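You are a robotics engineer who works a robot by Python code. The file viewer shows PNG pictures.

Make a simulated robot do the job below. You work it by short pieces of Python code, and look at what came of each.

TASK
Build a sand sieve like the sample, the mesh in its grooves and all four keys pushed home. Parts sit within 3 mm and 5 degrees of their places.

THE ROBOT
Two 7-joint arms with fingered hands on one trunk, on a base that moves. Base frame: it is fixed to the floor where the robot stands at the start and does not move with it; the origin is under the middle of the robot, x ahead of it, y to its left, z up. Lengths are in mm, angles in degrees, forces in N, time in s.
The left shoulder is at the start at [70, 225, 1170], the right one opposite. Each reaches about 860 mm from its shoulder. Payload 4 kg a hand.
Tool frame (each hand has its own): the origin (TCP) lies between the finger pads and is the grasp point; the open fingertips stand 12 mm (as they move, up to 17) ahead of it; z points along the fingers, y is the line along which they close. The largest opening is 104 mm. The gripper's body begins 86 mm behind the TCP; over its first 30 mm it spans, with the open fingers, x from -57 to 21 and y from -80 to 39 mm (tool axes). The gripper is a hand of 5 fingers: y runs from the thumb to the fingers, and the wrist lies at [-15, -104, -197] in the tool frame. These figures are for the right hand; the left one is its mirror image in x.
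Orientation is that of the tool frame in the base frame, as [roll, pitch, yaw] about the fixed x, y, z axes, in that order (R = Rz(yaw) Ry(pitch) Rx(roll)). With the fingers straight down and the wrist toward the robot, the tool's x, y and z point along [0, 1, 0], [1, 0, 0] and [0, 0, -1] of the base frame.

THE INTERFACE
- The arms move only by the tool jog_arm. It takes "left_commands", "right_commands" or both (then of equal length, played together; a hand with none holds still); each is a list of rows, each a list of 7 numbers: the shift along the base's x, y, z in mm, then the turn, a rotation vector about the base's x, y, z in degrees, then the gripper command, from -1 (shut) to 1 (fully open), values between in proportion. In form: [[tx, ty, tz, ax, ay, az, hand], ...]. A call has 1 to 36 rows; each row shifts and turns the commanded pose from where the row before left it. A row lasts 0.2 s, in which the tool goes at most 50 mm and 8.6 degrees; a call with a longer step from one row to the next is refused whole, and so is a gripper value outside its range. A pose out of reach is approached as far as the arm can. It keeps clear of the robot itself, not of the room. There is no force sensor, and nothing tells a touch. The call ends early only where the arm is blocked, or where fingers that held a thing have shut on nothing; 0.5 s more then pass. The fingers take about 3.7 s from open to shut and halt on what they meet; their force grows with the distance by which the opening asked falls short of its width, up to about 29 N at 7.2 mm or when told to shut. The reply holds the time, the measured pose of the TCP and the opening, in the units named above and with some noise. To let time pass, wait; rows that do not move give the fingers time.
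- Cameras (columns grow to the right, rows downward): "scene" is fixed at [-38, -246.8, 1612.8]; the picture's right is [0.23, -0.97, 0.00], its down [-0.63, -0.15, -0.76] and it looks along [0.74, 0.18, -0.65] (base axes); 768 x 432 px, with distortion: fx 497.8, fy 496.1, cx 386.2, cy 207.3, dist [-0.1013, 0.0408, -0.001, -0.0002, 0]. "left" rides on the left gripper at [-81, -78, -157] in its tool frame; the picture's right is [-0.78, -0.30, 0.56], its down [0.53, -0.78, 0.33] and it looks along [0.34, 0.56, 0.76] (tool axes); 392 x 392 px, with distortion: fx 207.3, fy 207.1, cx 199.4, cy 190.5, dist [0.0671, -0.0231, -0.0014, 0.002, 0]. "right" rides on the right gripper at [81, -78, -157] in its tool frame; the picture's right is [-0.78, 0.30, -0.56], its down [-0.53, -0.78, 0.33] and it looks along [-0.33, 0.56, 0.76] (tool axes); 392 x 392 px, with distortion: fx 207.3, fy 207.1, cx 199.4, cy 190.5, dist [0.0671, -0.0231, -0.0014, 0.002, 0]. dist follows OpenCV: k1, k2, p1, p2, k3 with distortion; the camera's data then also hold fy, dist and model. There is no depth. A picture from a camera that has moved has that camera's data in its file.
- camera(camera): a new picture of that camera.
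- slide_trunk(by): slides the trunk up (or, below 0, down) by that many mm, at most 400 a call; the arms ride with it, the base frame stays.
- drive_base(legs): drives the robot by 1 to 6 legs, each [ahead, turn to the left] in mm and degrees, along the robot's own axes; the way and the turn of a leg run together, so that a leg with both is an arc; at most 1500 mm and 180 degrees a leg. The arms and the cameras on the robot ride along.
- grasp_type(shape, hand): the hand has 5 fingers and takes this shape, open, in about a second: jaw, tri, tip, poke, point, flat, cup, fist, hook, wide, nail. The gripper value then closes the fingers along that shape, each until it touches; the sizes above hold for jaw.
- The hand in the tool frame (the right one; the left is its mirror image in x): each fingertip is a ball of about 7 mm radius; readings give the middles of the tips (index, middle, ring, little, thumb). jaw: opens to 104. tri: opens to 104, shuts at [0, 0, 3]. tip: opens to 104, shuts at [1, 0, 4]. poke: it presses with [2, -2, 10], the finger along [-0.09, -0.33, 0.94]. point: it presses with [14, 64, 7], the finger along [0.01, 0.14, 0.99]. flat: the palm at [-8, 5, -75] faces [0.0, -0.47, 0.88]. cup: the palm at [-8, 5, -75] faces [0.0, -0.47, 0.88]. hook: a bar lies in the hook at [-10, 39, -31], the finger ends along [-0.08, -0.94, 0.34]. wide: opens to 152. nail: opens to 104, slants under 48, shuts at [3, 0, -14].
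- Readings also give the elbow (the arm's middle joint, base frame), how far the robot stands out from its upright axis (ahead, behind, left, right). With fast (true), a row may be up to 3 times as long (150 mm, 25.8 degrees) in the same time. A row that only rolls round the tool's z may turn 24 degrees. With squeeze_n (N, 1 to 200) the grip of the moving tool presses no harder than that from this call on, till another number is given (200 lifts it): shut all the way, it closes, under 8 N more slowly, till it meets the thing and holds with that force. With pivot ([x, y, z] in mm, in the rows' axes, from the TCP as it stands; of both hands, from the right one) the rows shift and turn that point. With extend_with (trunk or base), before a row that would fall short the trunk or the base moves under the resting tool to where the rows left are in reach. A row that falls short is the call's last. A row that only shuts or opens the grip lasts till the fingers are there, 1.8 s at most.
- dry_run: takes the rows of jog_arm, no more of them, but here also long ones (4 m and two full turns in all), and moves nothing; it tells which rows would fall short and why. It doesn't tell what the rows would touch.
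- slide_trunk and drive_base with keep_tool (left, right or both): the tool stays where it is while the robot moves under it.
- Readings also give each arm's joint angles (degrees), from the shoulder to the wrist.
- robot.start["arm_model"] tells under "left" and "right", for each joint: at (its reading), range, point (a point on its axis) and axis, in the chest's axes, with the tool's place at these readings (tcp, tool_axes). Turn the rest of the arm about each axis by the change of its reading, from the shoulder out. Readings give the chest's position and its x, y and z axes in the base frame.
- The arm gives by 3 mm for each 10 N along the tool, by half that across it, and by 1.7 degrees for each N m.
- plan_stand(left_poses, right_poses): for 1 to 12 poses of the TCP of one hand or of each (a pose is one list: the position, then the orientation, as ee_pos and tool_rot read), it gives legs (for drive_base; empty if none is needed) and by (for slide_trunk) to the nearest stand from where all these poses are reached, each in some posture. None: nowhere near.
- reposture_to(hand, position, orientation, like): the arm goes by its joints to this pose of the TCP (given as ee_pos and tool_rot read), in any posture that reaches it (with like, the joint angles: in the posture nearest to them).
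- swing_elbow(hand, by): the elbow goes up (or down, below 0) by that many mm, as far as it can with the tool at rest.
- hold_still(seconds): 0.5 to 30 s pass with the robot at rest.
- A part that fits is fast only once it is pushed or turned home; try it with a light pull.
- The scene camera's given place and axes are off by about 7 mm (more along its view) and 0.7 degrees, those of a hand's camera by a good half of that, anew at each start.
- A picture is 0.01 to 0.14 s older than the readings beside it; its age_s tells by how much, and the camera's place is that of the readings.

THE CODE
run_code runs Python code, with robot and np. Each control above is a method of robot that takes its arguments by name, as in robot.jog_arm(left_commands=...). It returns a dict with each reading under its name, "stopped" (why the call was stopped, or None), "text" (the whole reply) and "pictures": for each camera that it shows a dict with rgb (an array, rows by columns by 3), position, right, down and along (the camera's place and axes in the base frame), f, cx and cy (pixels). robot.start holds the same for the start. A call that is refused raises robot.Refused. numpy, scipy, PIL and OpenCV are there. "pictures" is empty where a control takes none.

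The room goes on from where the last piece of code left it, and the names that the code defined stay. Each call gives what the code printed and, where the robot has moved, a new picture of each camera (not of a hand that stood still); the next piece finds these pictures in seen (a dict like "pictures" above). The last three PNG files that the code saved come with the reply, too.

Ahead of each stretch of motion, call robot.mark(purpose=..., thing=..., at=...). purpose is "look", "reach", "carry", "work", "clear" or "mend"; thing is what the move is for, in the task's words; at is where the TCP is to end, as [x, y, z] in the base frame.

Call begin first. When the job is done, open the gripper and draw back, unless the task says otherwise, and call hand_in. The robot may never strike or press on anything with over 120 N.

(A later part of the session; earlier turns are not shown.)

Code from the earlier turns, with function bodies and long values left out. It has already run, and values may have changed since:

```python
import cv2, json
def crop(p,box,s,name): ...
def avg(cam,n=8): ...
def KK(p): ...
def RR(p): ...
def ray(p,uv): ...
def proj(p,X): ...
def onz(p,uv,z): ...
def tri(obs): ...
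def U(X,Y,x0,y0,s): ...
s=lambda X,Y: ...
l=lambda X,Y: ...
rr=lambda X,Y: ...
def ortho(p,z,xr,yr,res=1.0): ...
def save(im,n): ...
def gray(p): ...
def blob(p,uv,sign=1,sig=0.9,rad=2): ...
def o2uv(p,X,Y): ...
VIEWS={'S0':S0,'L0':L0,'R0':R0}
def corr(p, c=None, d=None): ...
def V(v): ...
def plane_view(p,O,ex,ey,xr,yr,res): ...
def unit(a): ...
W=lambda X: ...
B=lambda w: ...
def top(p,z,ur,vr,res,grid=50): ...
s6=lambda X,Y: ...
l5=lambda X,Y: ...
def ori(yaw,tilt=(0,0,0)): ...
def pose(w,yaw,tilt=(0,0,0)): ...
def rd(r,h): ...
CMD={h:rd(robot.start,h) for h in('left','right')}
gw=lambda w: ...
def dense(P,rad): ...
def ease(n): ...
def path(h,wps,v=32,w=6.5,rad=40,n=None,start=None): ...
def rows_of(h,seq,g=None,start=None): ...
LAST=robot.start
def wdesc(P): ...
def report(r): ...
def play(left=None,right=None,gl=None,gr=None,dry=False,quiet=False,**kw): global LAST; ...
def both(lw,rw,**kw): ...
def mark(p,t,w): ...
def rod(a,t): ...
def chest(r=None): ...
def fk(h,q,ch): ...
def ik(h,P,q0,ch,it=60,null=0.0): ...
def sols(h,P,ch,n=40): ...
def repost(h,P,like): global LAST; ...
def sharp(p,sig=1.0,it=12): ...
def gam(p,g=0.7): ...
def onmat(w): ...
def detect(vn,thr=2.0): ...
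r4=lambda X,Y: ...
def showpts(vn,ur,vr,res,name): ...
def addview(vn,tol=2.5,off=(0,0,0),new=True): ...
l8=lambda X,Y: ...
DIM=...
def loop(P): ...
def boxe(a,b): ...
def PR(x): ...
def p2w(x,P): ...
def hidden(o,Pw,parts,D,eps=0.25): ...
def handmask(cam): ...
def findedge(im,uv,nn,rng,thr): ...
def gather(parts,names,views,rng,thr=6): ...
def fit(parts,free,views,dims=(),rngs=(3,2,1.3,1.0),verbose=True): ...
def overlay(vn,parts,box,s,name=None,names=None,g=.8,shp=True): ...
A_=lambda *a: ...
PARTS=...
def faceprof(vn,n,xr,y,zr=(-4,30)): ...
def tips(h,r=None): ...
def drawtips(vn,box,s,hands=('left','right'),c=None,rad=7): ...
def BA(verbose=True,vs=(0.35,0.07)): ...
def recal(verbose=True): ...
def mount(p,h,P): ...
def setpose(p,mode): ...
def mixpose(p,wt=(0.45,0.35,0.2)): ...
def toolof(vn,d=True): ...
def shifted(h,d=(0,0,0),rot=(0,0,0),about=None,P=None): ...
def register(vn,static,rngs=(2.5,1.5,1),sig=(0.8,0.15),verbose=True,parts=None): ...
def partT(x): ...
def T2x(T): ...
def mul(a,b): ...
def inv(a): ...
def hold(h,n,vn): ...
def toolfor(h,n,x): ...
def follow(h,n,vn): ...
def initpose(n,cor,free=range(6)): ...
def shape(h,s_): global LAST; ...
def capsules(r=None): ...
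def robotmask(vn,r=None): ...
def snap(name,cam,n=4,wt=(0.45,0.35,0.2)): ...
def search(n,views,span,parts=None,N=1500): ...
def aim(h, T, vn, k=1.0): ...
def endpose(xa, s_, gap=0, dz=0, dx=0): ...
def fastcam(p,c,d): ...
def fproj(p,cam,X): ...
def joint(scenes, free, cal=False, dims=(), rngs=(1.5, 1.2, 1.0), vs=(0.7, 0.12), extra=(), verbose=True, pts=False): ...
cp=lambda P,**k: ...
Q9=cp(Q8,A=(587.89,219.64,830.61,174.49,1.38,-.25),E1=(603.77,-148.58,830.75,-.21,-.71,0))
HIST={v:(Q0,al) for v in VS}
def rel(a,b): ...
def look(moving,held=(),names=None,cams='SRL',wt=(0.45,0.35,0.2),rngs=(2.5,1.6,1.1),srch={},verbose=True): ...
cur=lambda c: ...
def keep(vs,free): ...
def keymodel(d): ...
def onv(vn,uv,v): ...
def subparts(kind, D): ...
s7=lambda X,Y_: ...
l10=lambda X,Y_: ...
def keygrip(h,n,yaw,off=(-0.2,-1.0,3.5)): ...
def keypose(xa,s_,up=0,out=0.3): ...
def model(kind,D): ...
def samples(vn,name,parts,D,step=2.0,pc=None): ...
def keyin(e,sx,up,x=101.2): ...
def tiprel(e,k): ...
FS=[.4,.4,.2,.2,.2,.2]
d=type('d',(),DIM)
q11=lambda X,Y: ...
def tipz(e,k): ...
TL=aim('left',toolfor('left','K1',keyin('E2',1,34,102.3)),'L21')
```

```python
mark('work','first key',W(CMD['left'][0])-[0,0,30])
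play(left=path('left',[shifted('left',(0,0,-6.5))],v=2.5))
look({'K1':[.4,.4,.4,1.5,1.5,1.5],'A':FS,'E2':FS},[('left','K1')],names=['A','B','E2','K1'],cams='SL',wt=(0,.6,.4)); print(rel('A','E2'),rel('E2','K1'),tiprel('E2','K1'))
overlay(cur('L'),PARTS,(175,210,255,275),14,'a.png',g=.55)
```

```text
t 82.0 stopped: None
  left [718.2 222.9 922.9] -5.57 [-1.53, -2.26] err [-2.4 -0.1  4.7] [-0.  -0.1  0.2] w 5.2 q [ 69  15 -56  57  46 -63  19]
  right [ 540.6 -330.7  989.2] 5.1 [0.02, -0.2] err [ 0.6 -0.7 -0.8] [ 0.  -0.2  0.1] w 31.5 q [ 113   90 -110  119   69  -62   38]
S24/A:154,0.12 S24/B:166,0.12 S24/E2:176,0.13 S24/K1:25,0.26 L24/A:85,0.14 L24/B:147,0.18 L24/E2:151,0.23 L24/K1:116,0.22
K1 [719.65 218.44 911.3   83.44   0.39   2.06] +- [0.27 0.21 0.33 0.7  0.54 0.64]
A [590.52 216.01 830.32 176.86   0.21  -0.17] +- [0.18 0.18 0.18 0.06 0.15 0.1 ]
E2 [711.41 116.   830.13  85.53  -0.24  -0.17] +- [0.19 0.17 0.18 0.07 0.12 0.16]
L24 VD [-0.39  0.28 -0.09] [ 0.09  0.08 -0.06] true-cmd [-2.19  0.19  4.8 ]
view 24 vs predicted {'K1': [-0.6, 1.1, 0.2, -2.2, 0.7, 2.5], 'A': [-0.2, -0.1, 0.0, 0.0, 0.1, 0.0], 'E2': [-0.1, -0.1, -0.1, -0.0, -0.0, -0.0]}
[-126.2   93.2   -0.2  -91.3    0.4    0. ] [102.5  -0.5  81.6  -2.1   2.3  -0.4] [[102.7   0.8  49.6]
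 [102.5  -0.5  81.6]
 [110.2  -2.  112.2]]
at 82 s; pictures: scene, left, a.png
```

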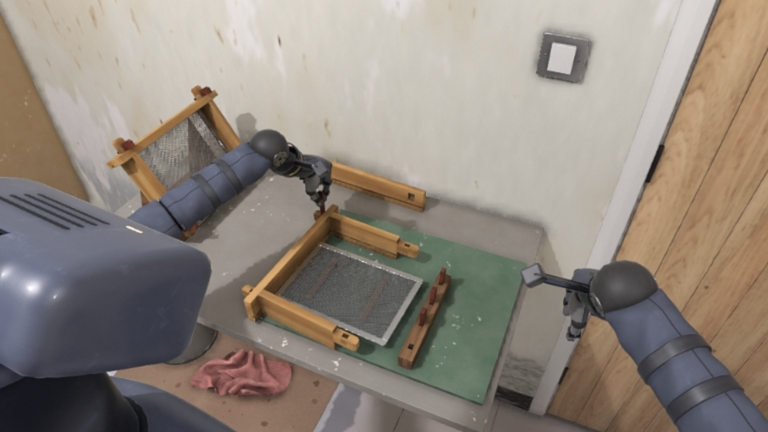

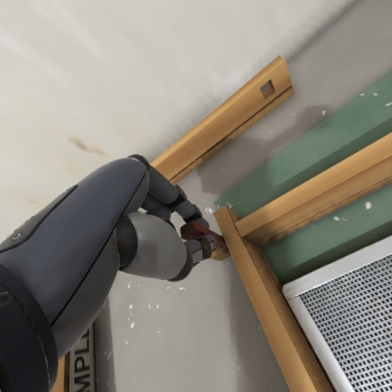

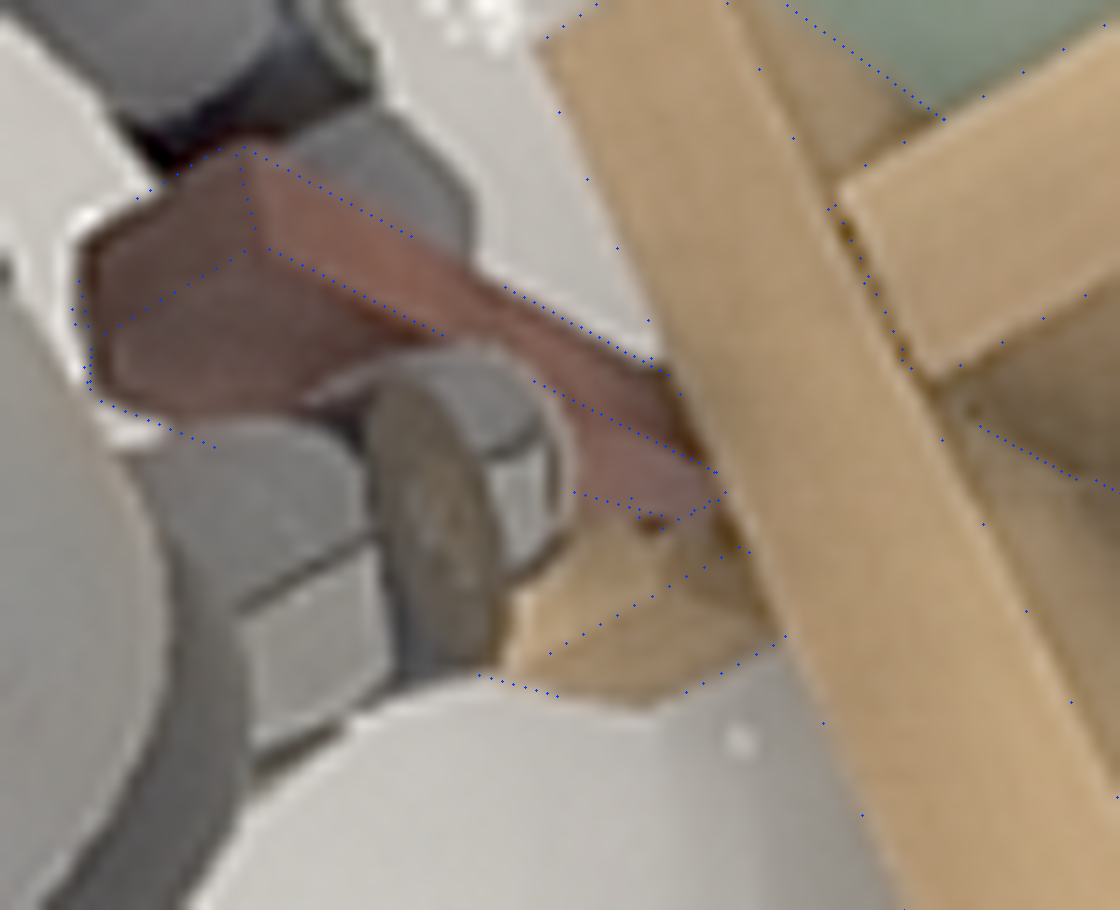

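```python
play(left=[shifted('left',d_,(0,0,r_)) for d_,r_ in(((0,0,1.5),.3),((.2,0,2.6),.6),((.7,0,2.6),1),((1.2,0,2.5),1.2),((1.6,0,2.2),1.2),((1.6,0,1.0),1.2),((1.6,0,0),1.2))])
look({'K1':[.4,.4,.4,1.5,1.5,1.5],'A':FS,'E2':FS},[('left','K1')],names=['A','B','E2','K1'],cams='SL',wt=(0,.6,.4)); print(rel('A','E2'),rel('E2','K1'),tiprel('E2','K1'))
overlay(cur('L'),PARTS,(175,210,255,275),14,'a.png',g=.55)
```

```text
t 83.4 stopped: None
  left [720.8 223.6 922.3] -4.77 [-1.61, -2.47] err [-1.5  0.7  4.1] [-0.1 -0.3 -0.2] w 5.2 q [ 69  15 -56  57  46 -63  20]
  right [ 540.6 -330.8  989.2] 5.1 [0.02, -0.2] err [ 0.6 -0.8 -0.8] [ 0.  -0.2  0.1] w 31.5 q [ 113   90 -110  119   69  -62   38]
S25/A:156,0.12 S25/B:163,0.10 S25/E2:177,0.14 S25/K1:30,0.28 L25/A:88,0.12 L25/B:148,0.15 L25/E2:154,0.22 L25/K1:111,0.22
K1 [721.17 219.19 911.12  83.78   0.52   2.76] +- [0.28 0.21 0.33 0.76 0.52 0.69]
A [590.53 216.04 830.35 176.83   0.27  -0.14] +- [0.18 0.17 0.18 0.06 0.14 0.1 ]
E2 [711.34 115.8  830.12  85.55  -0.24  -0.19] +- [0.19 0.16 0.18 0.07 0.12 0.16]
L25 VD [-0.37  0.24  0.03] [0.13 0.05 0.01] true-cmd [-2.56  0.8   4.49]
view 25 vs predicted {'K1': [-0.4, 1.4, 0.5, -2.7, 0.9, 3.3], 'A': [0.0, 0.0, 0.0, -0.0, 0.1, 0.0], 'E2': [-0.1, -0.2, -0.0, 0.0, -0.0, -0.0]}
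[-126.2   93.4   -0.1  -91.3    0.5    0.1] [103.5  -2.1  81.4  -1.8   3.   -0.5] [[103.8  -0.4  49.4]
 [103.5  -2.1  81.4]
 [111.2  -3.9 112. ]]
at 83 s; pictures: scene, a.png
```

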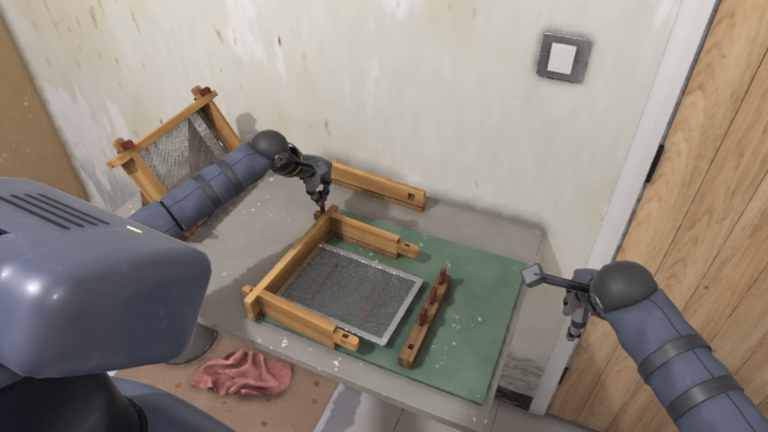

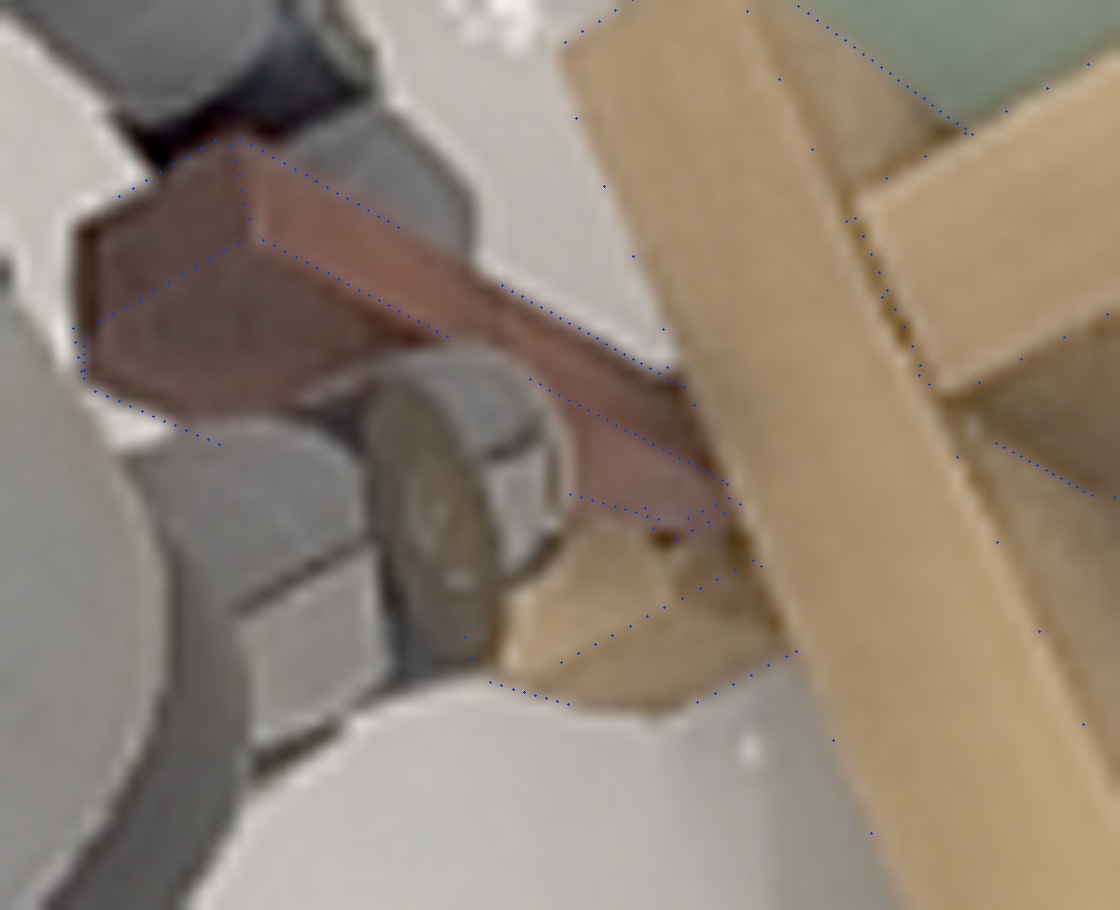

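```python
def tenview(vn,x,z=None,xr=(96,120),yr=(-10,10),res=.05,g=.55):
    R=PR(x); pc=sharp(V(vn),.55 if vn[0]!='R' else .9,25); im=plane_view(pc,B(p2w(x,(0,0,z or DIM['T1']))),B(R[:,0]),B(R[:,1]),xr,yr,res); im=np.clip(255*(np.clip(im,0,255)/200)**g,0,255).astype(np.uint8).copy()
    px=lambda a,b:(int((a-xr[0])/res),int((yr[1]-b)/res)); s_=np.sign(xr[0])
    for a in(-1,1):
        for b in(-1,1): cv2.drawMarker(im,px(s_*DIM['KH']+a*DIM['KL']/2,b*DIM['KW']/2),(0,255,255),cv2.MARKER_CROSS,12,1); cv2.drawMarker(im,px(s_*115,b*8.1),(0,255,0),cv2.MARKER_CROSS,12,1)
    cv2.putText(im,vn,(5,15),0,.5,(255,255,255),1); return im
xe=A_(711.4,116,830.2,85.55,-.2,-.15)
ims=[tenview(v,x) for v,x in(('L21',xe),('L22',A_(712.63,116.86,830.77,85.78,-1.21,.05)),('L23',xe),('L24',xe),('L25',xe),('R16',A_(710.11,113.38,832.79,85.08,-1.35,-.27)))]
save(np.vstack([np.hstack(ims[:3]),np.hstack(ims[3:])]),'a.png')
x=HIST['L20'][0]['E1'][1]
ims=[tenview('L18',x),tenview('R9',Q9['E2'][1],xr=(-120,-96)),tenview('L13',x,xr=(-120,-96))]
save(np.hstack(ims),'b.png')
```

```text
at 83 s; pictures: a.png, b.png
```

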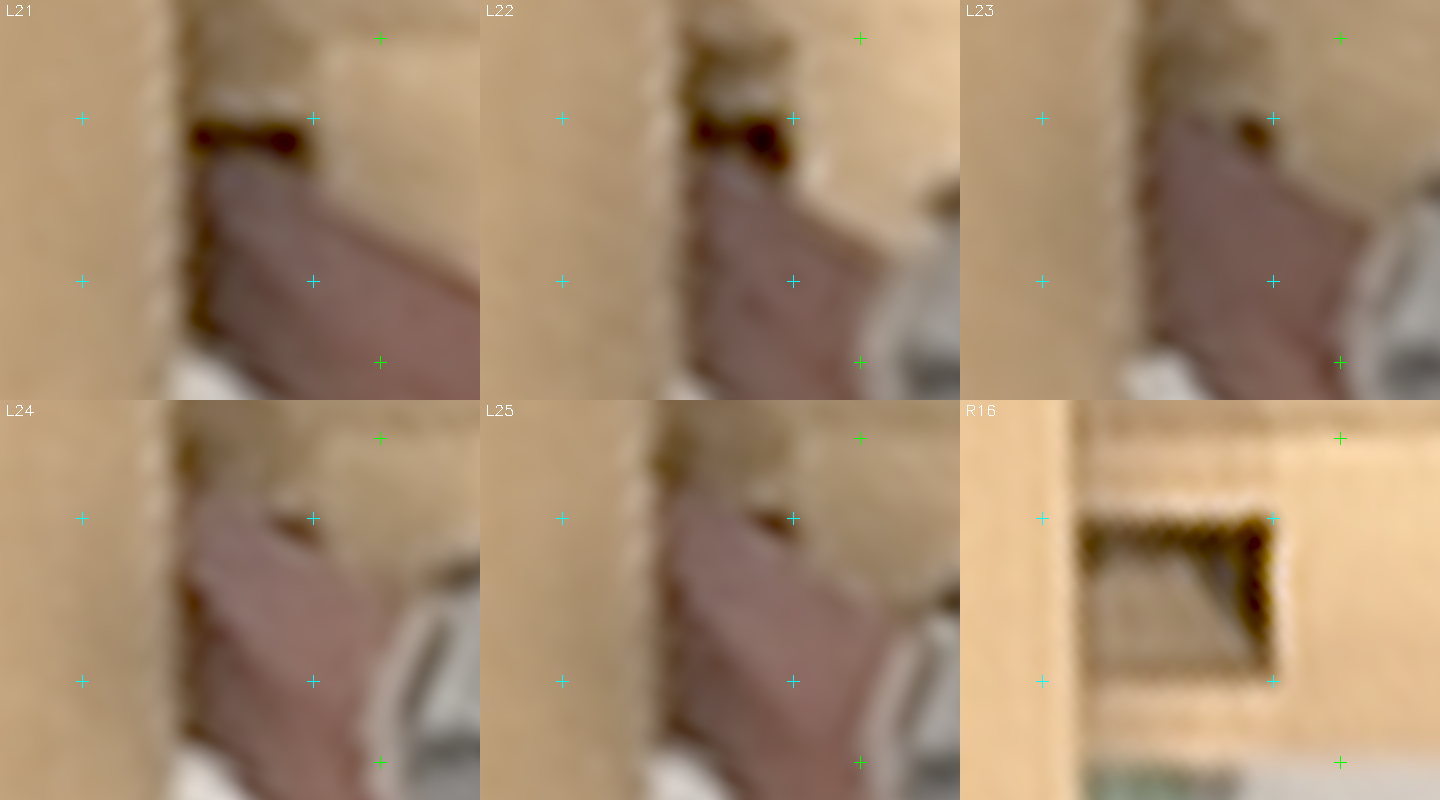

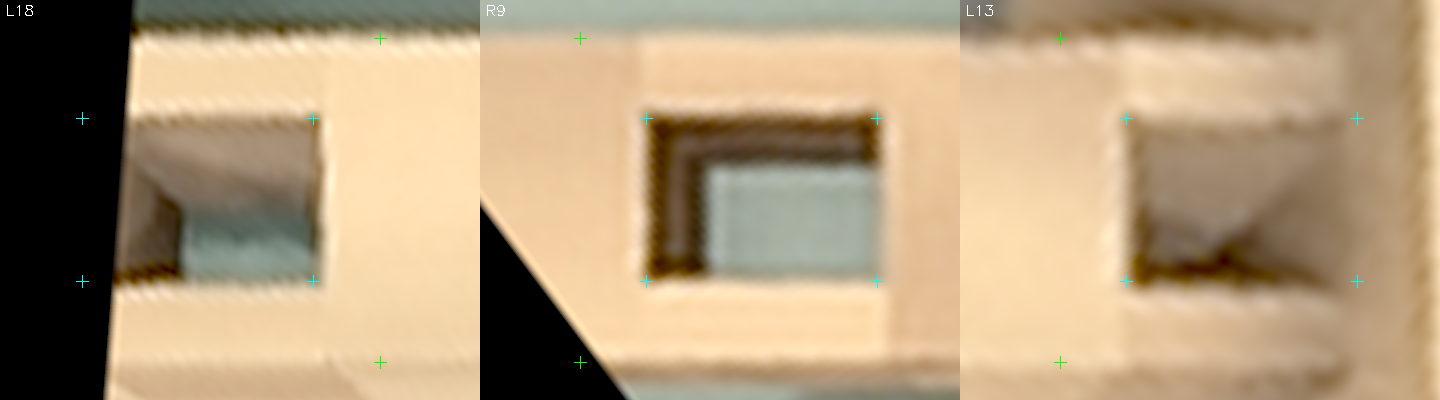

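```python
play(left=[shifted('left',d_) for d_ in((0,0,2),(0,0,4.0),(.5,0,4.2))])
def keylook(h,k,e,xe,names,xr=(96,120)):
    c=h[0].upper(); look({k:[.4,.4,.4,1.5,1.5,1.5]},[(h,k)],names=names,cams='S'+c,wt=(0.2,.5,.3),verbose=False); vn=cur(c)
    print('true-cmd',W(toolof(vn)[0]-CMD[h][0]),'tool',W(toolof(vn)[0])); print(rel(e,k),tiprel(e,k)[0]); return tenview(vn,xe,xr=xr)
hold('left','K1','L25')
im=keylook('left','K1','E2',xe,['A','B','E2','K1']); save(np.hstack([tenview('L25',xe),im]),'a.png')
```

```text
t 84.2 stopped: None
  left [719.5 223.6 922. ] -4.67 [-1.59, -2.28] err [-3.2  0.7 -0.4] [-0.1 -0.1 -0.1] w 5.2 q [ 69  15 -56  57  46 -63  20]
  right [ 541.  -330.6  988.9] 5.1 [0.02, -0.2] err [ 1.  -0.6 -1.1] [ 0.  -0.2  0.1] w 31.5 q [ 113   90 -110  119   70  -62   38]
view 26 vs predicted {'K1': [-0.5, 0.6, 0.0, -1.1, 0.5, -0.4]}
true-cmd [-3.1  0.6  0.6] tool [719.7 223.6 923. ]
[103.6  -2.2  81.3  -2.8   2.8  -0.9] [104.1  -0.7  49.3]
at 84 s; pictures: scene, a.png
```

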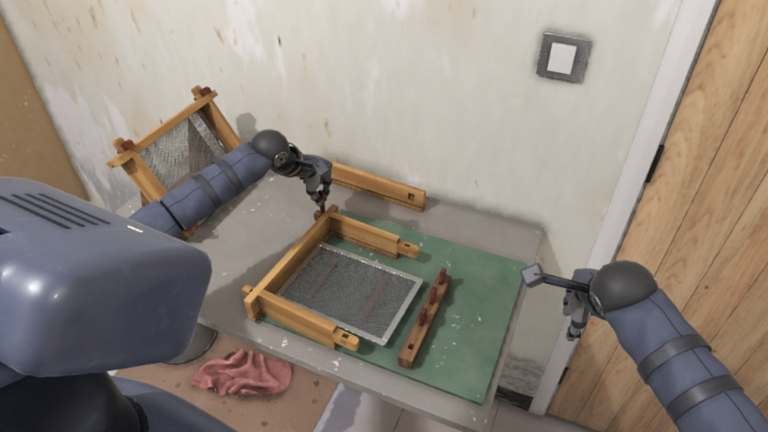

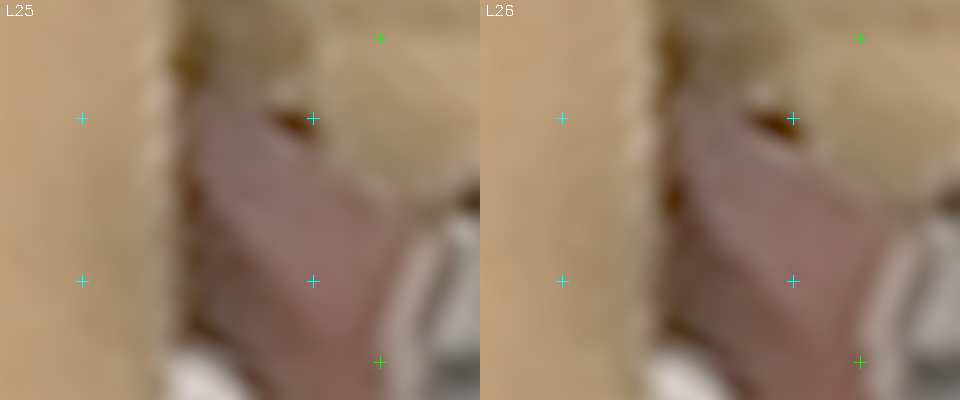

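```python
play(left=[shifted('left',d_) for d_ in((.8,0,.4),(1.7,0,.4))])
im=keylook('left','K1','E2',xe,['A','B','E2','K1']); save(np.hstack([tenview('L26',xe),im]),'a.png')
```

```text
t 84.7 stopped: None
  left [721.5 222.1 923.6] -4.67 [-1.59, -2.28] err [-2.9 -0.9  0.8] [-0.1 -0.1 -0.1] w 5.2 q [ 69  15 -55  56  46 -63  20]
  right [ 540.2 -330.2  990. ] 5.1 [0.02, -0.2] err [ 0.2 -0.2  0. ] [ 0.  -0.2  0.1] w 31.5 q [ 113   90 -110  119   70  -62   38]
view 27 vs predicted {'K1': [-1.3, 1.2, -0.1, -0.5, -0.4, -0.0]}
true-cmd [-3.6  0.8  1.1] tool [720.9 223.8 923.8]
[103.5  -3.   82.3  -2.2   3.1  -0.1] [103.6  -1.3  50.4]
at 85 s; pictures: scene, a.png
```

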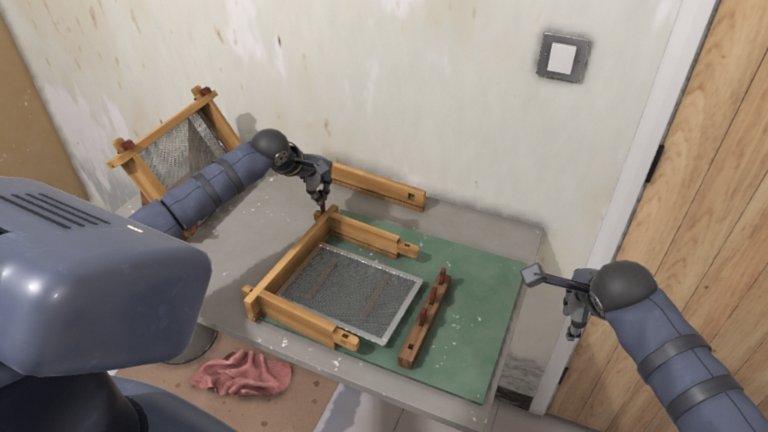

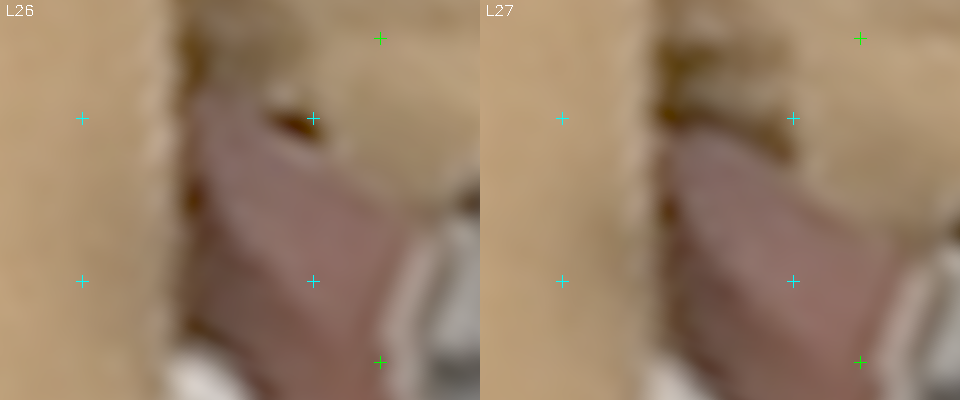

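```python
play(left=[shifted('left',d_) for d_ in((.15,0,-1),(.2,0,-2.5),(.2,0,-4.5))])
im=keylook('left','K1','E2',xe,['A','B','E2','K1']); save(np.hstack([tenview('L27',xe),im]),'a.png')
```

```text
t 85.6 stopped: None
  left [723.1 223.1 923.5] -4.77 [-1.51, -2.48] err [-1.6  0.1  5.2] [-0.  -0.3 -0.2] w 5.2 q [ 69  15 -55  56  46 -63  20]
  right [ 540.2 -330.3  990.1] 5.1 [0.02, -0.2] err [ 0.2 -0.3  0.1] [ 0.  -0.2  0.1] w 31.5 q [ 113   90 -110  119   69  -62   38]
view 28 vs predicted {'K1': [-0.7, 0.8, 0.0, -1.3, -0.0, -1.2]}
true-cmd [-2.4  0.6  4.5] tool [722.3 223.6 922.8]
[104.1  -5.1  81.   -3.    1.7  -0.5] [104.4  -4.1  49.1]
at 86 s; pictures: scene, a.png
```

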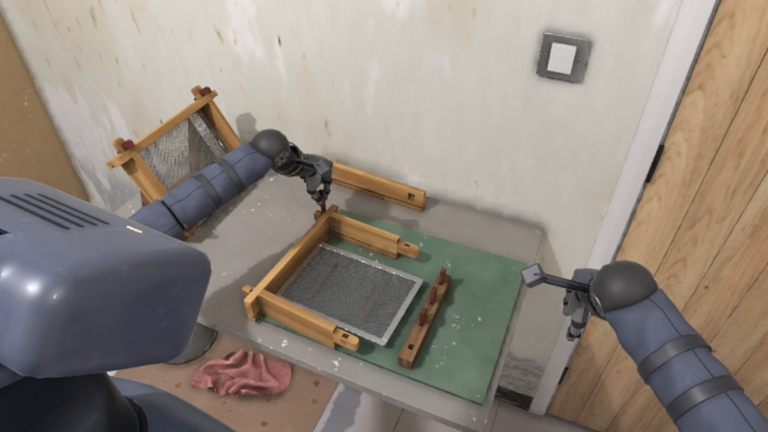

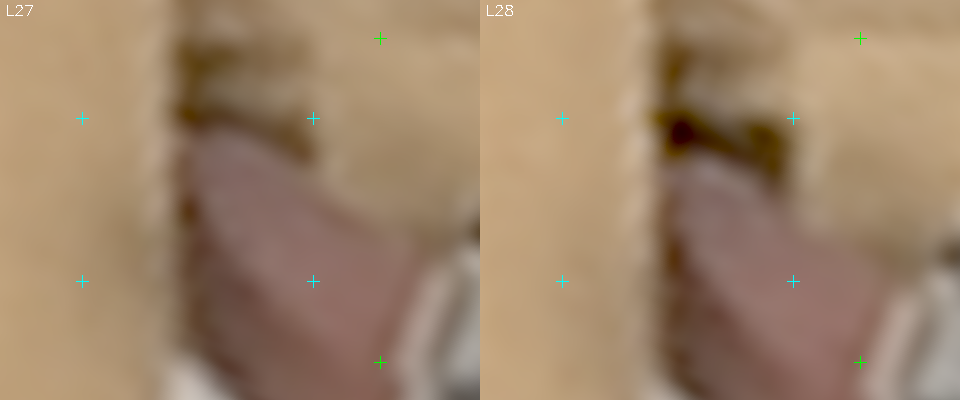

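```python
c=W(CMD['left'][0]); print(c)
play(left=[shifted('left',d_) for d_ in((0,0,3.5),(-1,0,7),(-2.1,0,10),(-1.95,0,8.5),(-1.9,0,6.5),(-1.9,0,5.2),(-1.9,0,4.6))])
im=keylook('left','K1','E2',xe,['A','B','E2','K1']); save(np.hstack([tenview('L24',xe),tenview('L28',xe),im]),'a.png')
```

```text
[724.7 223.  918.3]
t 87.4 stopped: None
  left [719.1 222.4 923.7] -4.77 [-1.6, -2.37] err [-3.7 -0.5  0.8] [-0.1 -0.2 -0.2] w 5.2 q [ 70  15 -57  57  47 -63  21]
  right [ 540.5 -329.5  988.8] 5.1 [0.02, -0.2] err [ 0.5  0.5 -1.2] [ 0.  -0.2  0.1] w 31.5 q [ 113   90 -110  119   69  -62   38]
view 29 vs predicted {'K1': [-0.6, 0.5, -0.1, -1.1, 0.2, -0.1]}
true-cmd [-2.8  0.3  1.4] tool [720.  223.3 924.3]
[103.2  -2.3  82.7  -2.9   3.   -0.6] [103.6  -0.6  50.7]
at 87 s; pictures: scene, a.png
```

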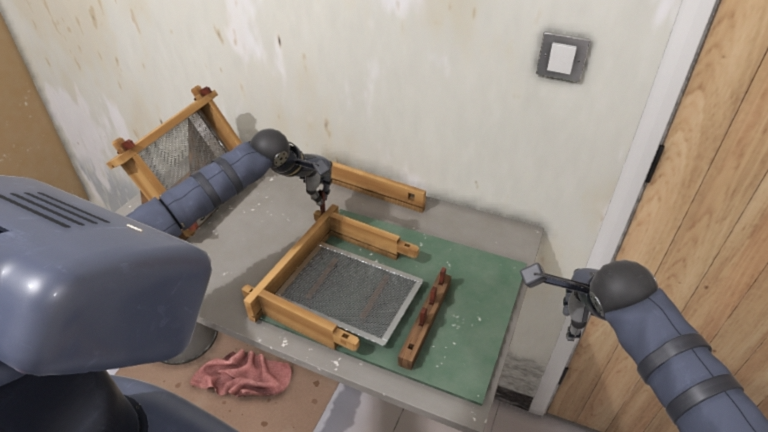

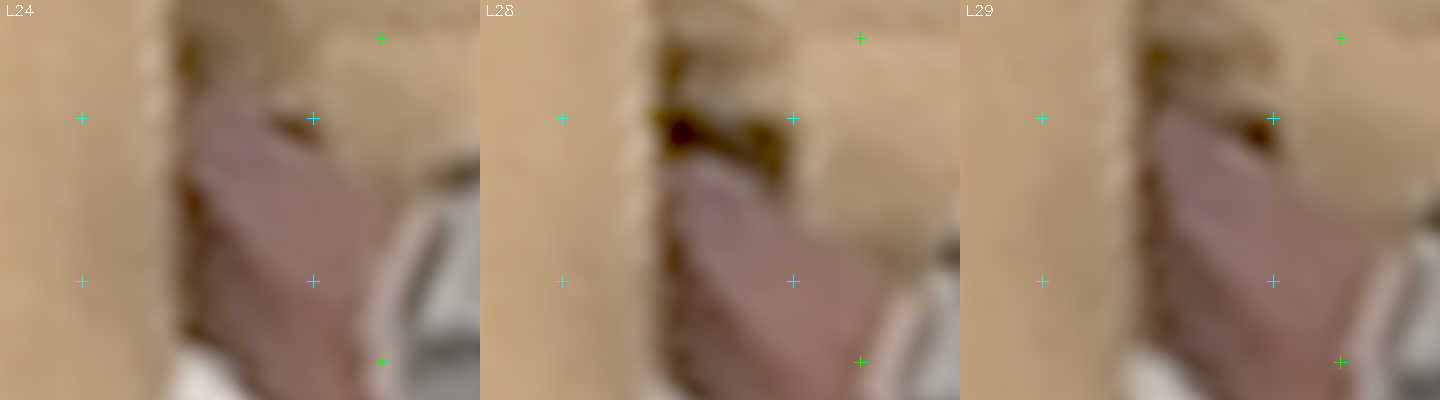

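```python
play(left=[shifted('left',d_) for d_ in((.6,0,-.5),(1.0,0,-1.2),(1.0,0,-2.0))])
im=keylook('left','K1','E2',xe,['A','B','E2','K1']); save(np.hstack([tenview('L29',xe),im]),'a.png')
```

```text
t 88.5 stopped: None
  left [721.9 221.5 922.8] -4.77 [-1.6, -2.37] err [-1.9 -1.5  1.9] [-0.1 -0.2 -0.2] w 5.2 q [ 70  15 -57  57  46 -62  21]
  right [ 540.5 -329.5  988.9] 5.1 [0.02, -0.2] err [ 0.5  0.5 -1.1] [ 0.  -0.2  0.1] w 31.5 q [ 113   90 -110  119   69  -62   38]
view 30 vs predicted {'K1': [-1.3, 1.2, -0.2, -1.3, 1.1, -0.4]}
true-cmd [-2.8 -0.2  2.3] tool [721.  222.7 923.2]
[102.9  -3.4  81.1  -3.1   2.8  -1.5] [103.7  -1.8  49.2]
at 88 s; pictures: scene, a.png
```

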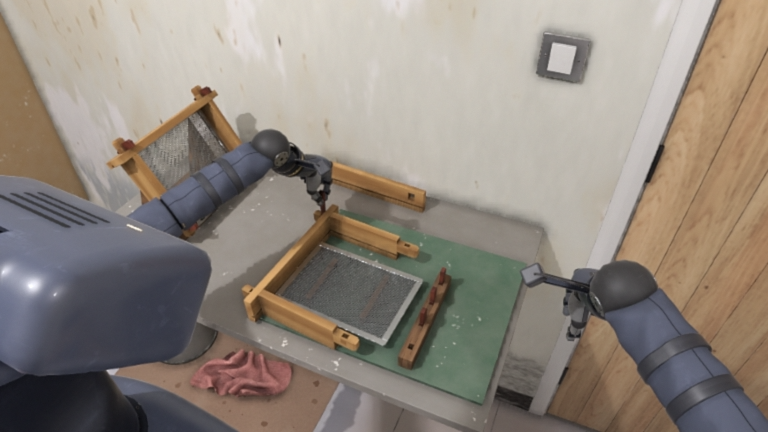

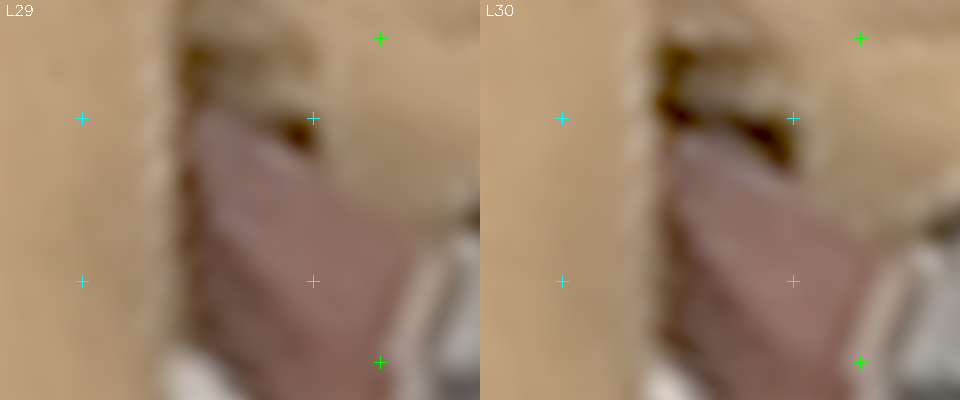

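```python
play(left=[shifted('left',d_) for d_ in((0,0,-1.2),(0,0,-2.5))])
im=keylook('left','K1','E2',xe,['A','B','E2','K1']); save(np.hstack([tenview('L30',xe),im]),'a.png')
crop(gam(sharp(VIEWS['L19'],.55,25),.7),(205,222,250,256),24,'b.png'); crop(gam(sharp(VIEWS['L20'],.55,25),.6),(205,222,250,256),24,'c.png')
```

```text
t 89.2 stopped: None
  left [722.5 223.1 920. ] -4.77 [-1.6, -2.37] err [-1.3  0.1  1.6] [-0.1 -0.2 -0.2] w 5.2 q [ 70  15 -57  56  46 -62  20]
  right [ 540.6 -329.5  988.8] 5.1 [0.02, -0.2] err [ 0.6  0.5 -1.2] [ 0.  -0.2  0.1] w 31.5 q [ 113   90 -110  119   69  -62   38]
view 31 vs predicted {'K1': [-0.6, 0.6, -0.0, -1.1, 1.4, -0.9]}
true-cmd [-2.3  0.1  1.8] tool [721.4 223.1 920.2]
[103.6  -4.2  78.2  -2.8   2.3  -1.9] [104.7  -2.9  46.2]
at 89 s; pictures: scene, left, a.png, b.png, c.png
```

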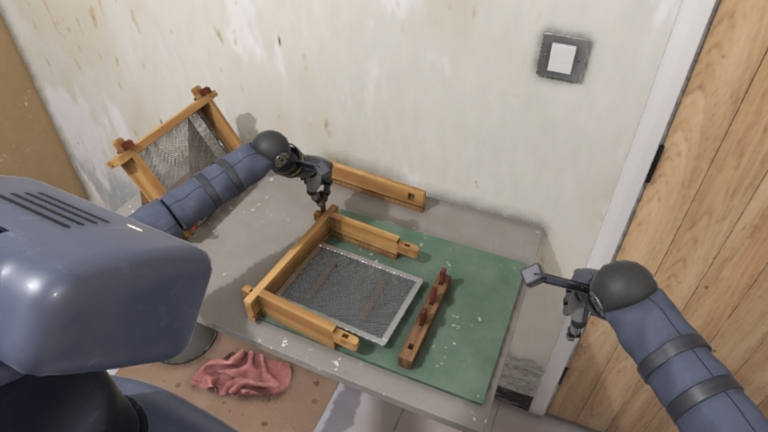

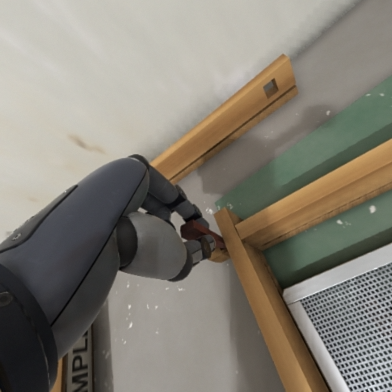

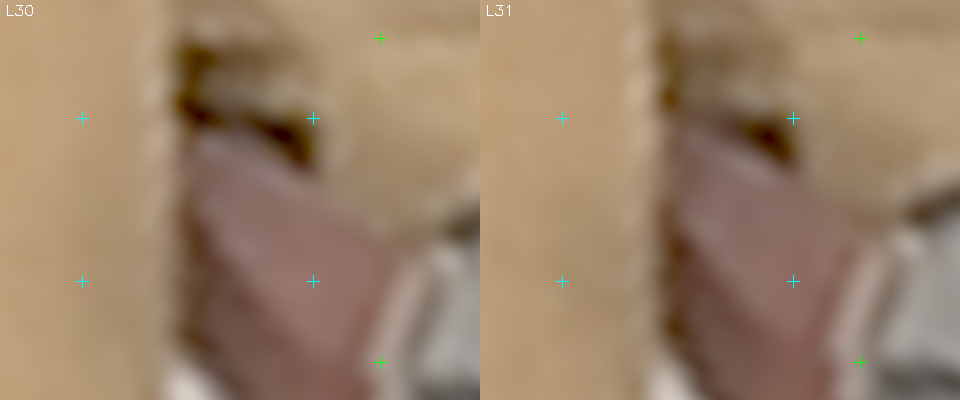

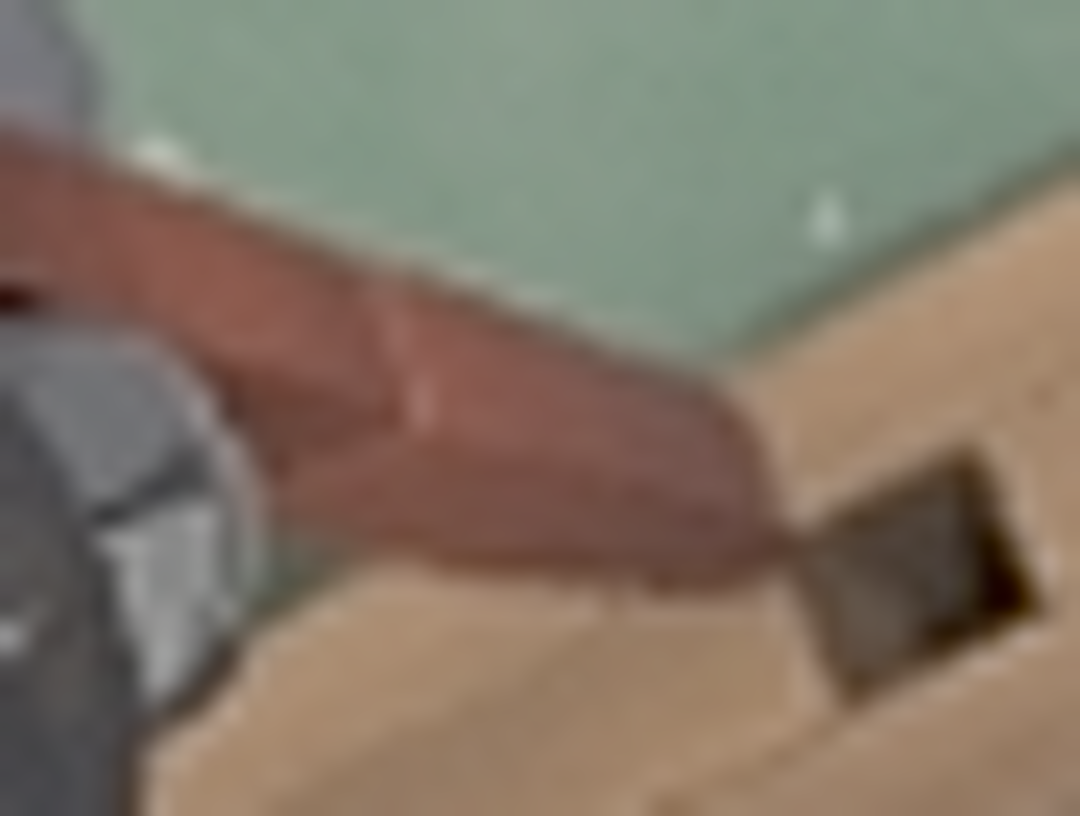

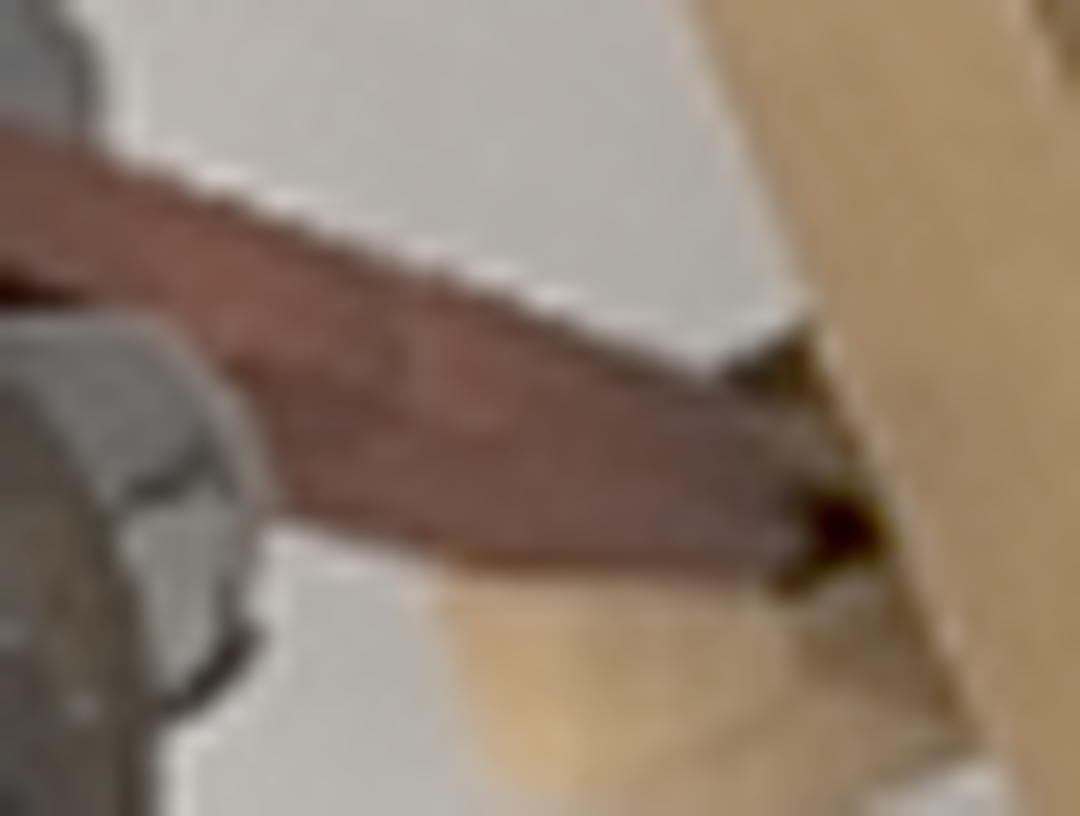

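```python
play(left=path('left',[shifted('left',(-1.0,-.2,-8)),shifted('left',(-1.7,-.4,-21))],v=4,rad=3))
look({'K1':[1.5,1.5,1.5,3,3,3],'A':FS,'E2':[1,.5,.2,1,.5,.5]},[('left','K1')],names=['A','B','E2','K1'],cams='SL',wt=(0,.6,.4)); print(rel('A','E2'),rel('E2','K1'),tiprel('E2','K1'))
overlay(cur('L'),PARTS,(170,200,270,285),11,'a.png',g=.6)
```

```text
t 91.0 stopped: None
  left [720.8 223.3 899.2] -4.77 [-1.6, -2.37] err [-1.3  0.8  1.8] [-0.1 -0.2 -0.2] w 5.8 q [ 68  15 -57  56  46 -60  20]
  right [ 540.5 -329.5  988.8] 5.1 [0.02, -0.2] err [ 0.5  0.5 -1.2] [ 0.  -0.2  0.1] w 31.5 q [ 113   90 -110  119   69  -62   38]
S32/A:147,0.11 S32/B:186,0.12 S32/E2:178,0.17 S32/K1:14,0.29 L32/A:85,0.17 L32/B:151,0.14 L32/E2:137,0.26 L32/K1:72,0.19
K1 [721.1  218.82 888.48  82.45   0.02   2.45] +- [0.84 0.58 0.85 0.87 0.73 1.13]
A [590.51 215.98 830.34 176.77   0.3   -0.15] +- [0.19 0.18 0.18 0.06 0.14 0.1 ]
E2 [711.52 115.49 830.11  85.58  -0.32  -0.26] +- [0.24 0.21 0.19 0.12 0.17 0.22]
L32 VD [-0.6   0.42  0.63] [ 0.03  0.01 -0.01] true-cmd [-1.93  1.05  2.64]
view 32 vs predicted {'K1': [-1.1, 0.3, 0.7, -1.3, -0.4, -0.4], 'A': [-0.0, -0.1, -0.0, -0.1, 0.0, -0.0], 'E2': [0.2, -0.3, -0.0, 0.0, -0.1, -0.1]}
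[-126.5   93.5   -0.   -91.2    0.6    0.1] [103.5  -1.9  58.9  -3.1   2.7  -0.1] [[103.5  -0.4  27. ]
 [103.5  -1.9  58.9]
 [111.4  -3.8  89.5]]
at 91 s; pictures: scene, left, a.png
```

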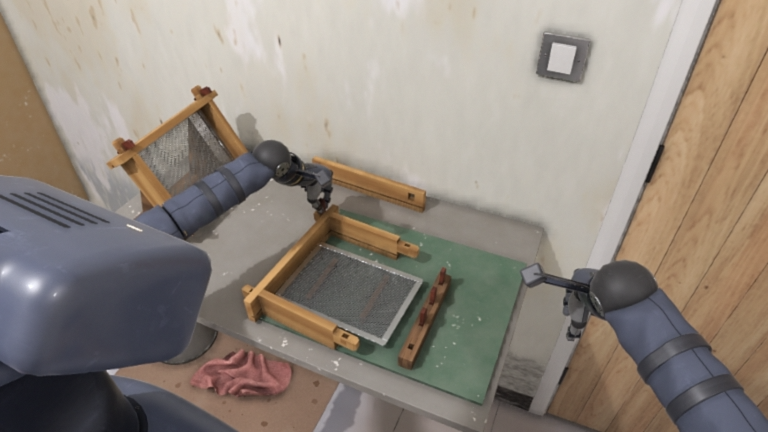

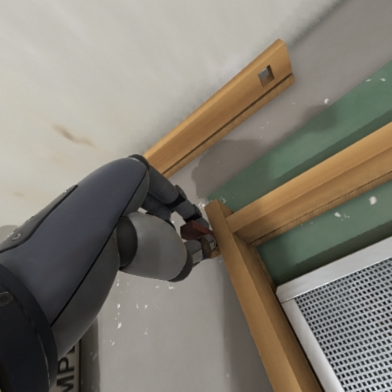

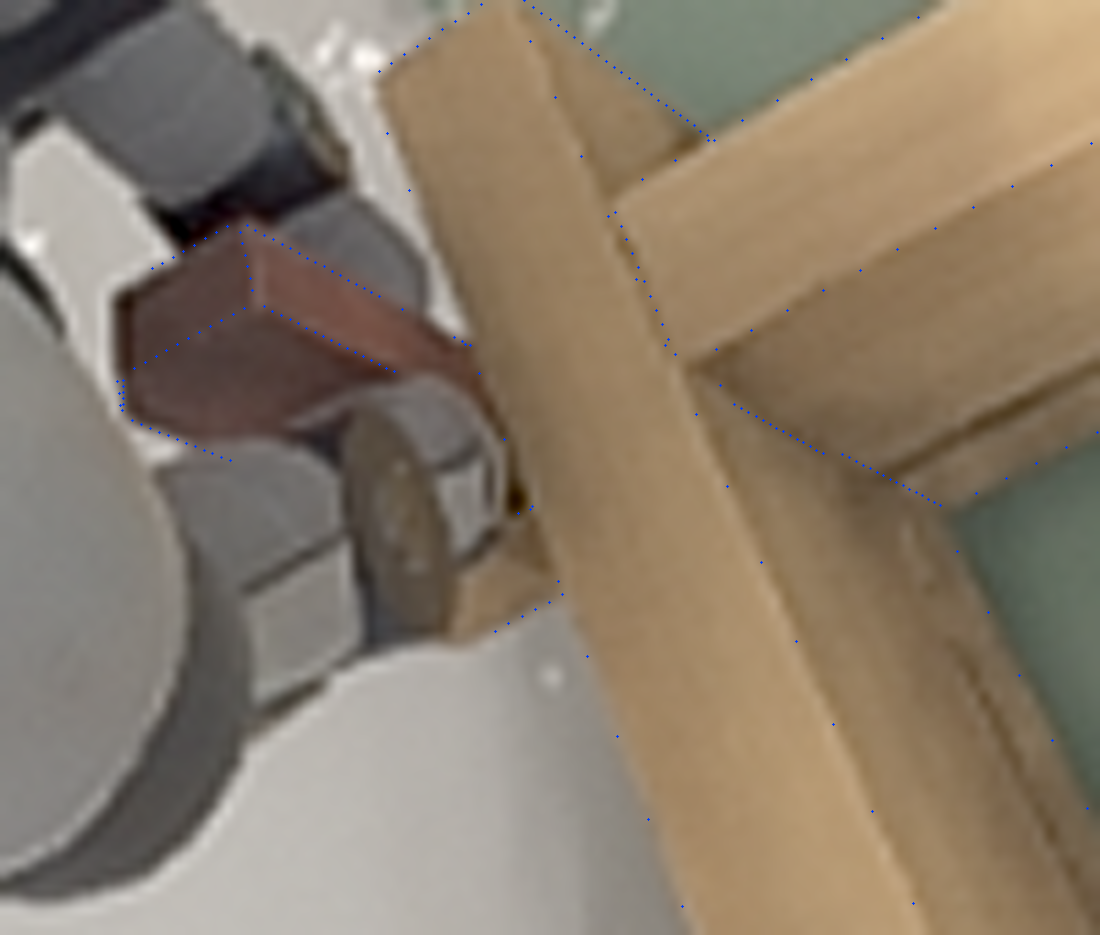

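```python
play(left=[shifted('left',(-.3,-1.2,0))],quiet=True); play(left=[CMD['left']],gl=gw(19),quiet=True)
play(left=path('left',[shifted('left',(0,1.5,10))],v=5))
PARTS['K1'][1][:]=keyin('E2',1,6,101.3)
look({'K1':[.4,.4,3,1,1,1],'A':FS,'E2':[1,.5,.2,1,.5,.5]},names=['A','B','E2','K1'],cams='SL',srch={'K1':(.3,.3,3,.5,.5,.5)}); print(rel('A','E2'),rel('E2','K1'))
overlay(cur('L'),PARTS,(170,200,270,285),11,'a.png',g=.6)
```

```text
t 94.3 stopped: None
  left [719.  223.5 910.8] -4.77 [-1.6, -2.37] err [-2.7  0.7  3.4] [-0.1 -0.2 -0.2] w 17.2 q [ 68  15 -57  57  46 -61  21]
  right [ 540.5 -329.5  988.8] 5.1 [0.02, -0.2] err [ 0.5  0.5 -1.2] [ 0.  -0.2  0.1] w 31.5 q [ 113   90 -110  119   69  -62   38]
S33/A:155,0.11 S33/B:178,0.11 S33/E2:173,0.14 S33/K1:11,0.32 L33/A:87,0.15 L33/B:151,0.14 L33/E2:140,0.23 L33/K1:49,0.17
K1 [719.24 216.62 888.74  85.99   1.5    1.86] +- [0.32 0.26 0.88 0.78 0.7  0.79]
A [590.44 215.4  830.31 176.39   0.32  -0.15] +- [0.19 0.17 0.18 0.06 0.14 0.1 ]
E2 [711.81 114.98 830.06  85.84   0.07  -0.39] +- [0.24 0.23 0.19 0.11 0.18 0.22]
L33 VD [-1.24  0.48 -0.21] [ 0.04  0.08 -0.06] true-cmd [-2.64  0.91  1.38]
view 33 vs predicted {'K1': [0.2, -0.2, 3.4, 0.4, 1.8, 2.1], 'A': [-0.1, -0.6, -0.0, -0.4, 0.0, -0.0], 'E2': [0.3, -0.5, -0.0, 0.3, 0.4, -0.1]}
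[-127.4   92.6   -0.   -90.5    0.2    0.3] [102.   -0.4  58.5   0.1   2.3  -1.3]
at 94 s; pictures: scene, left, a.png
```

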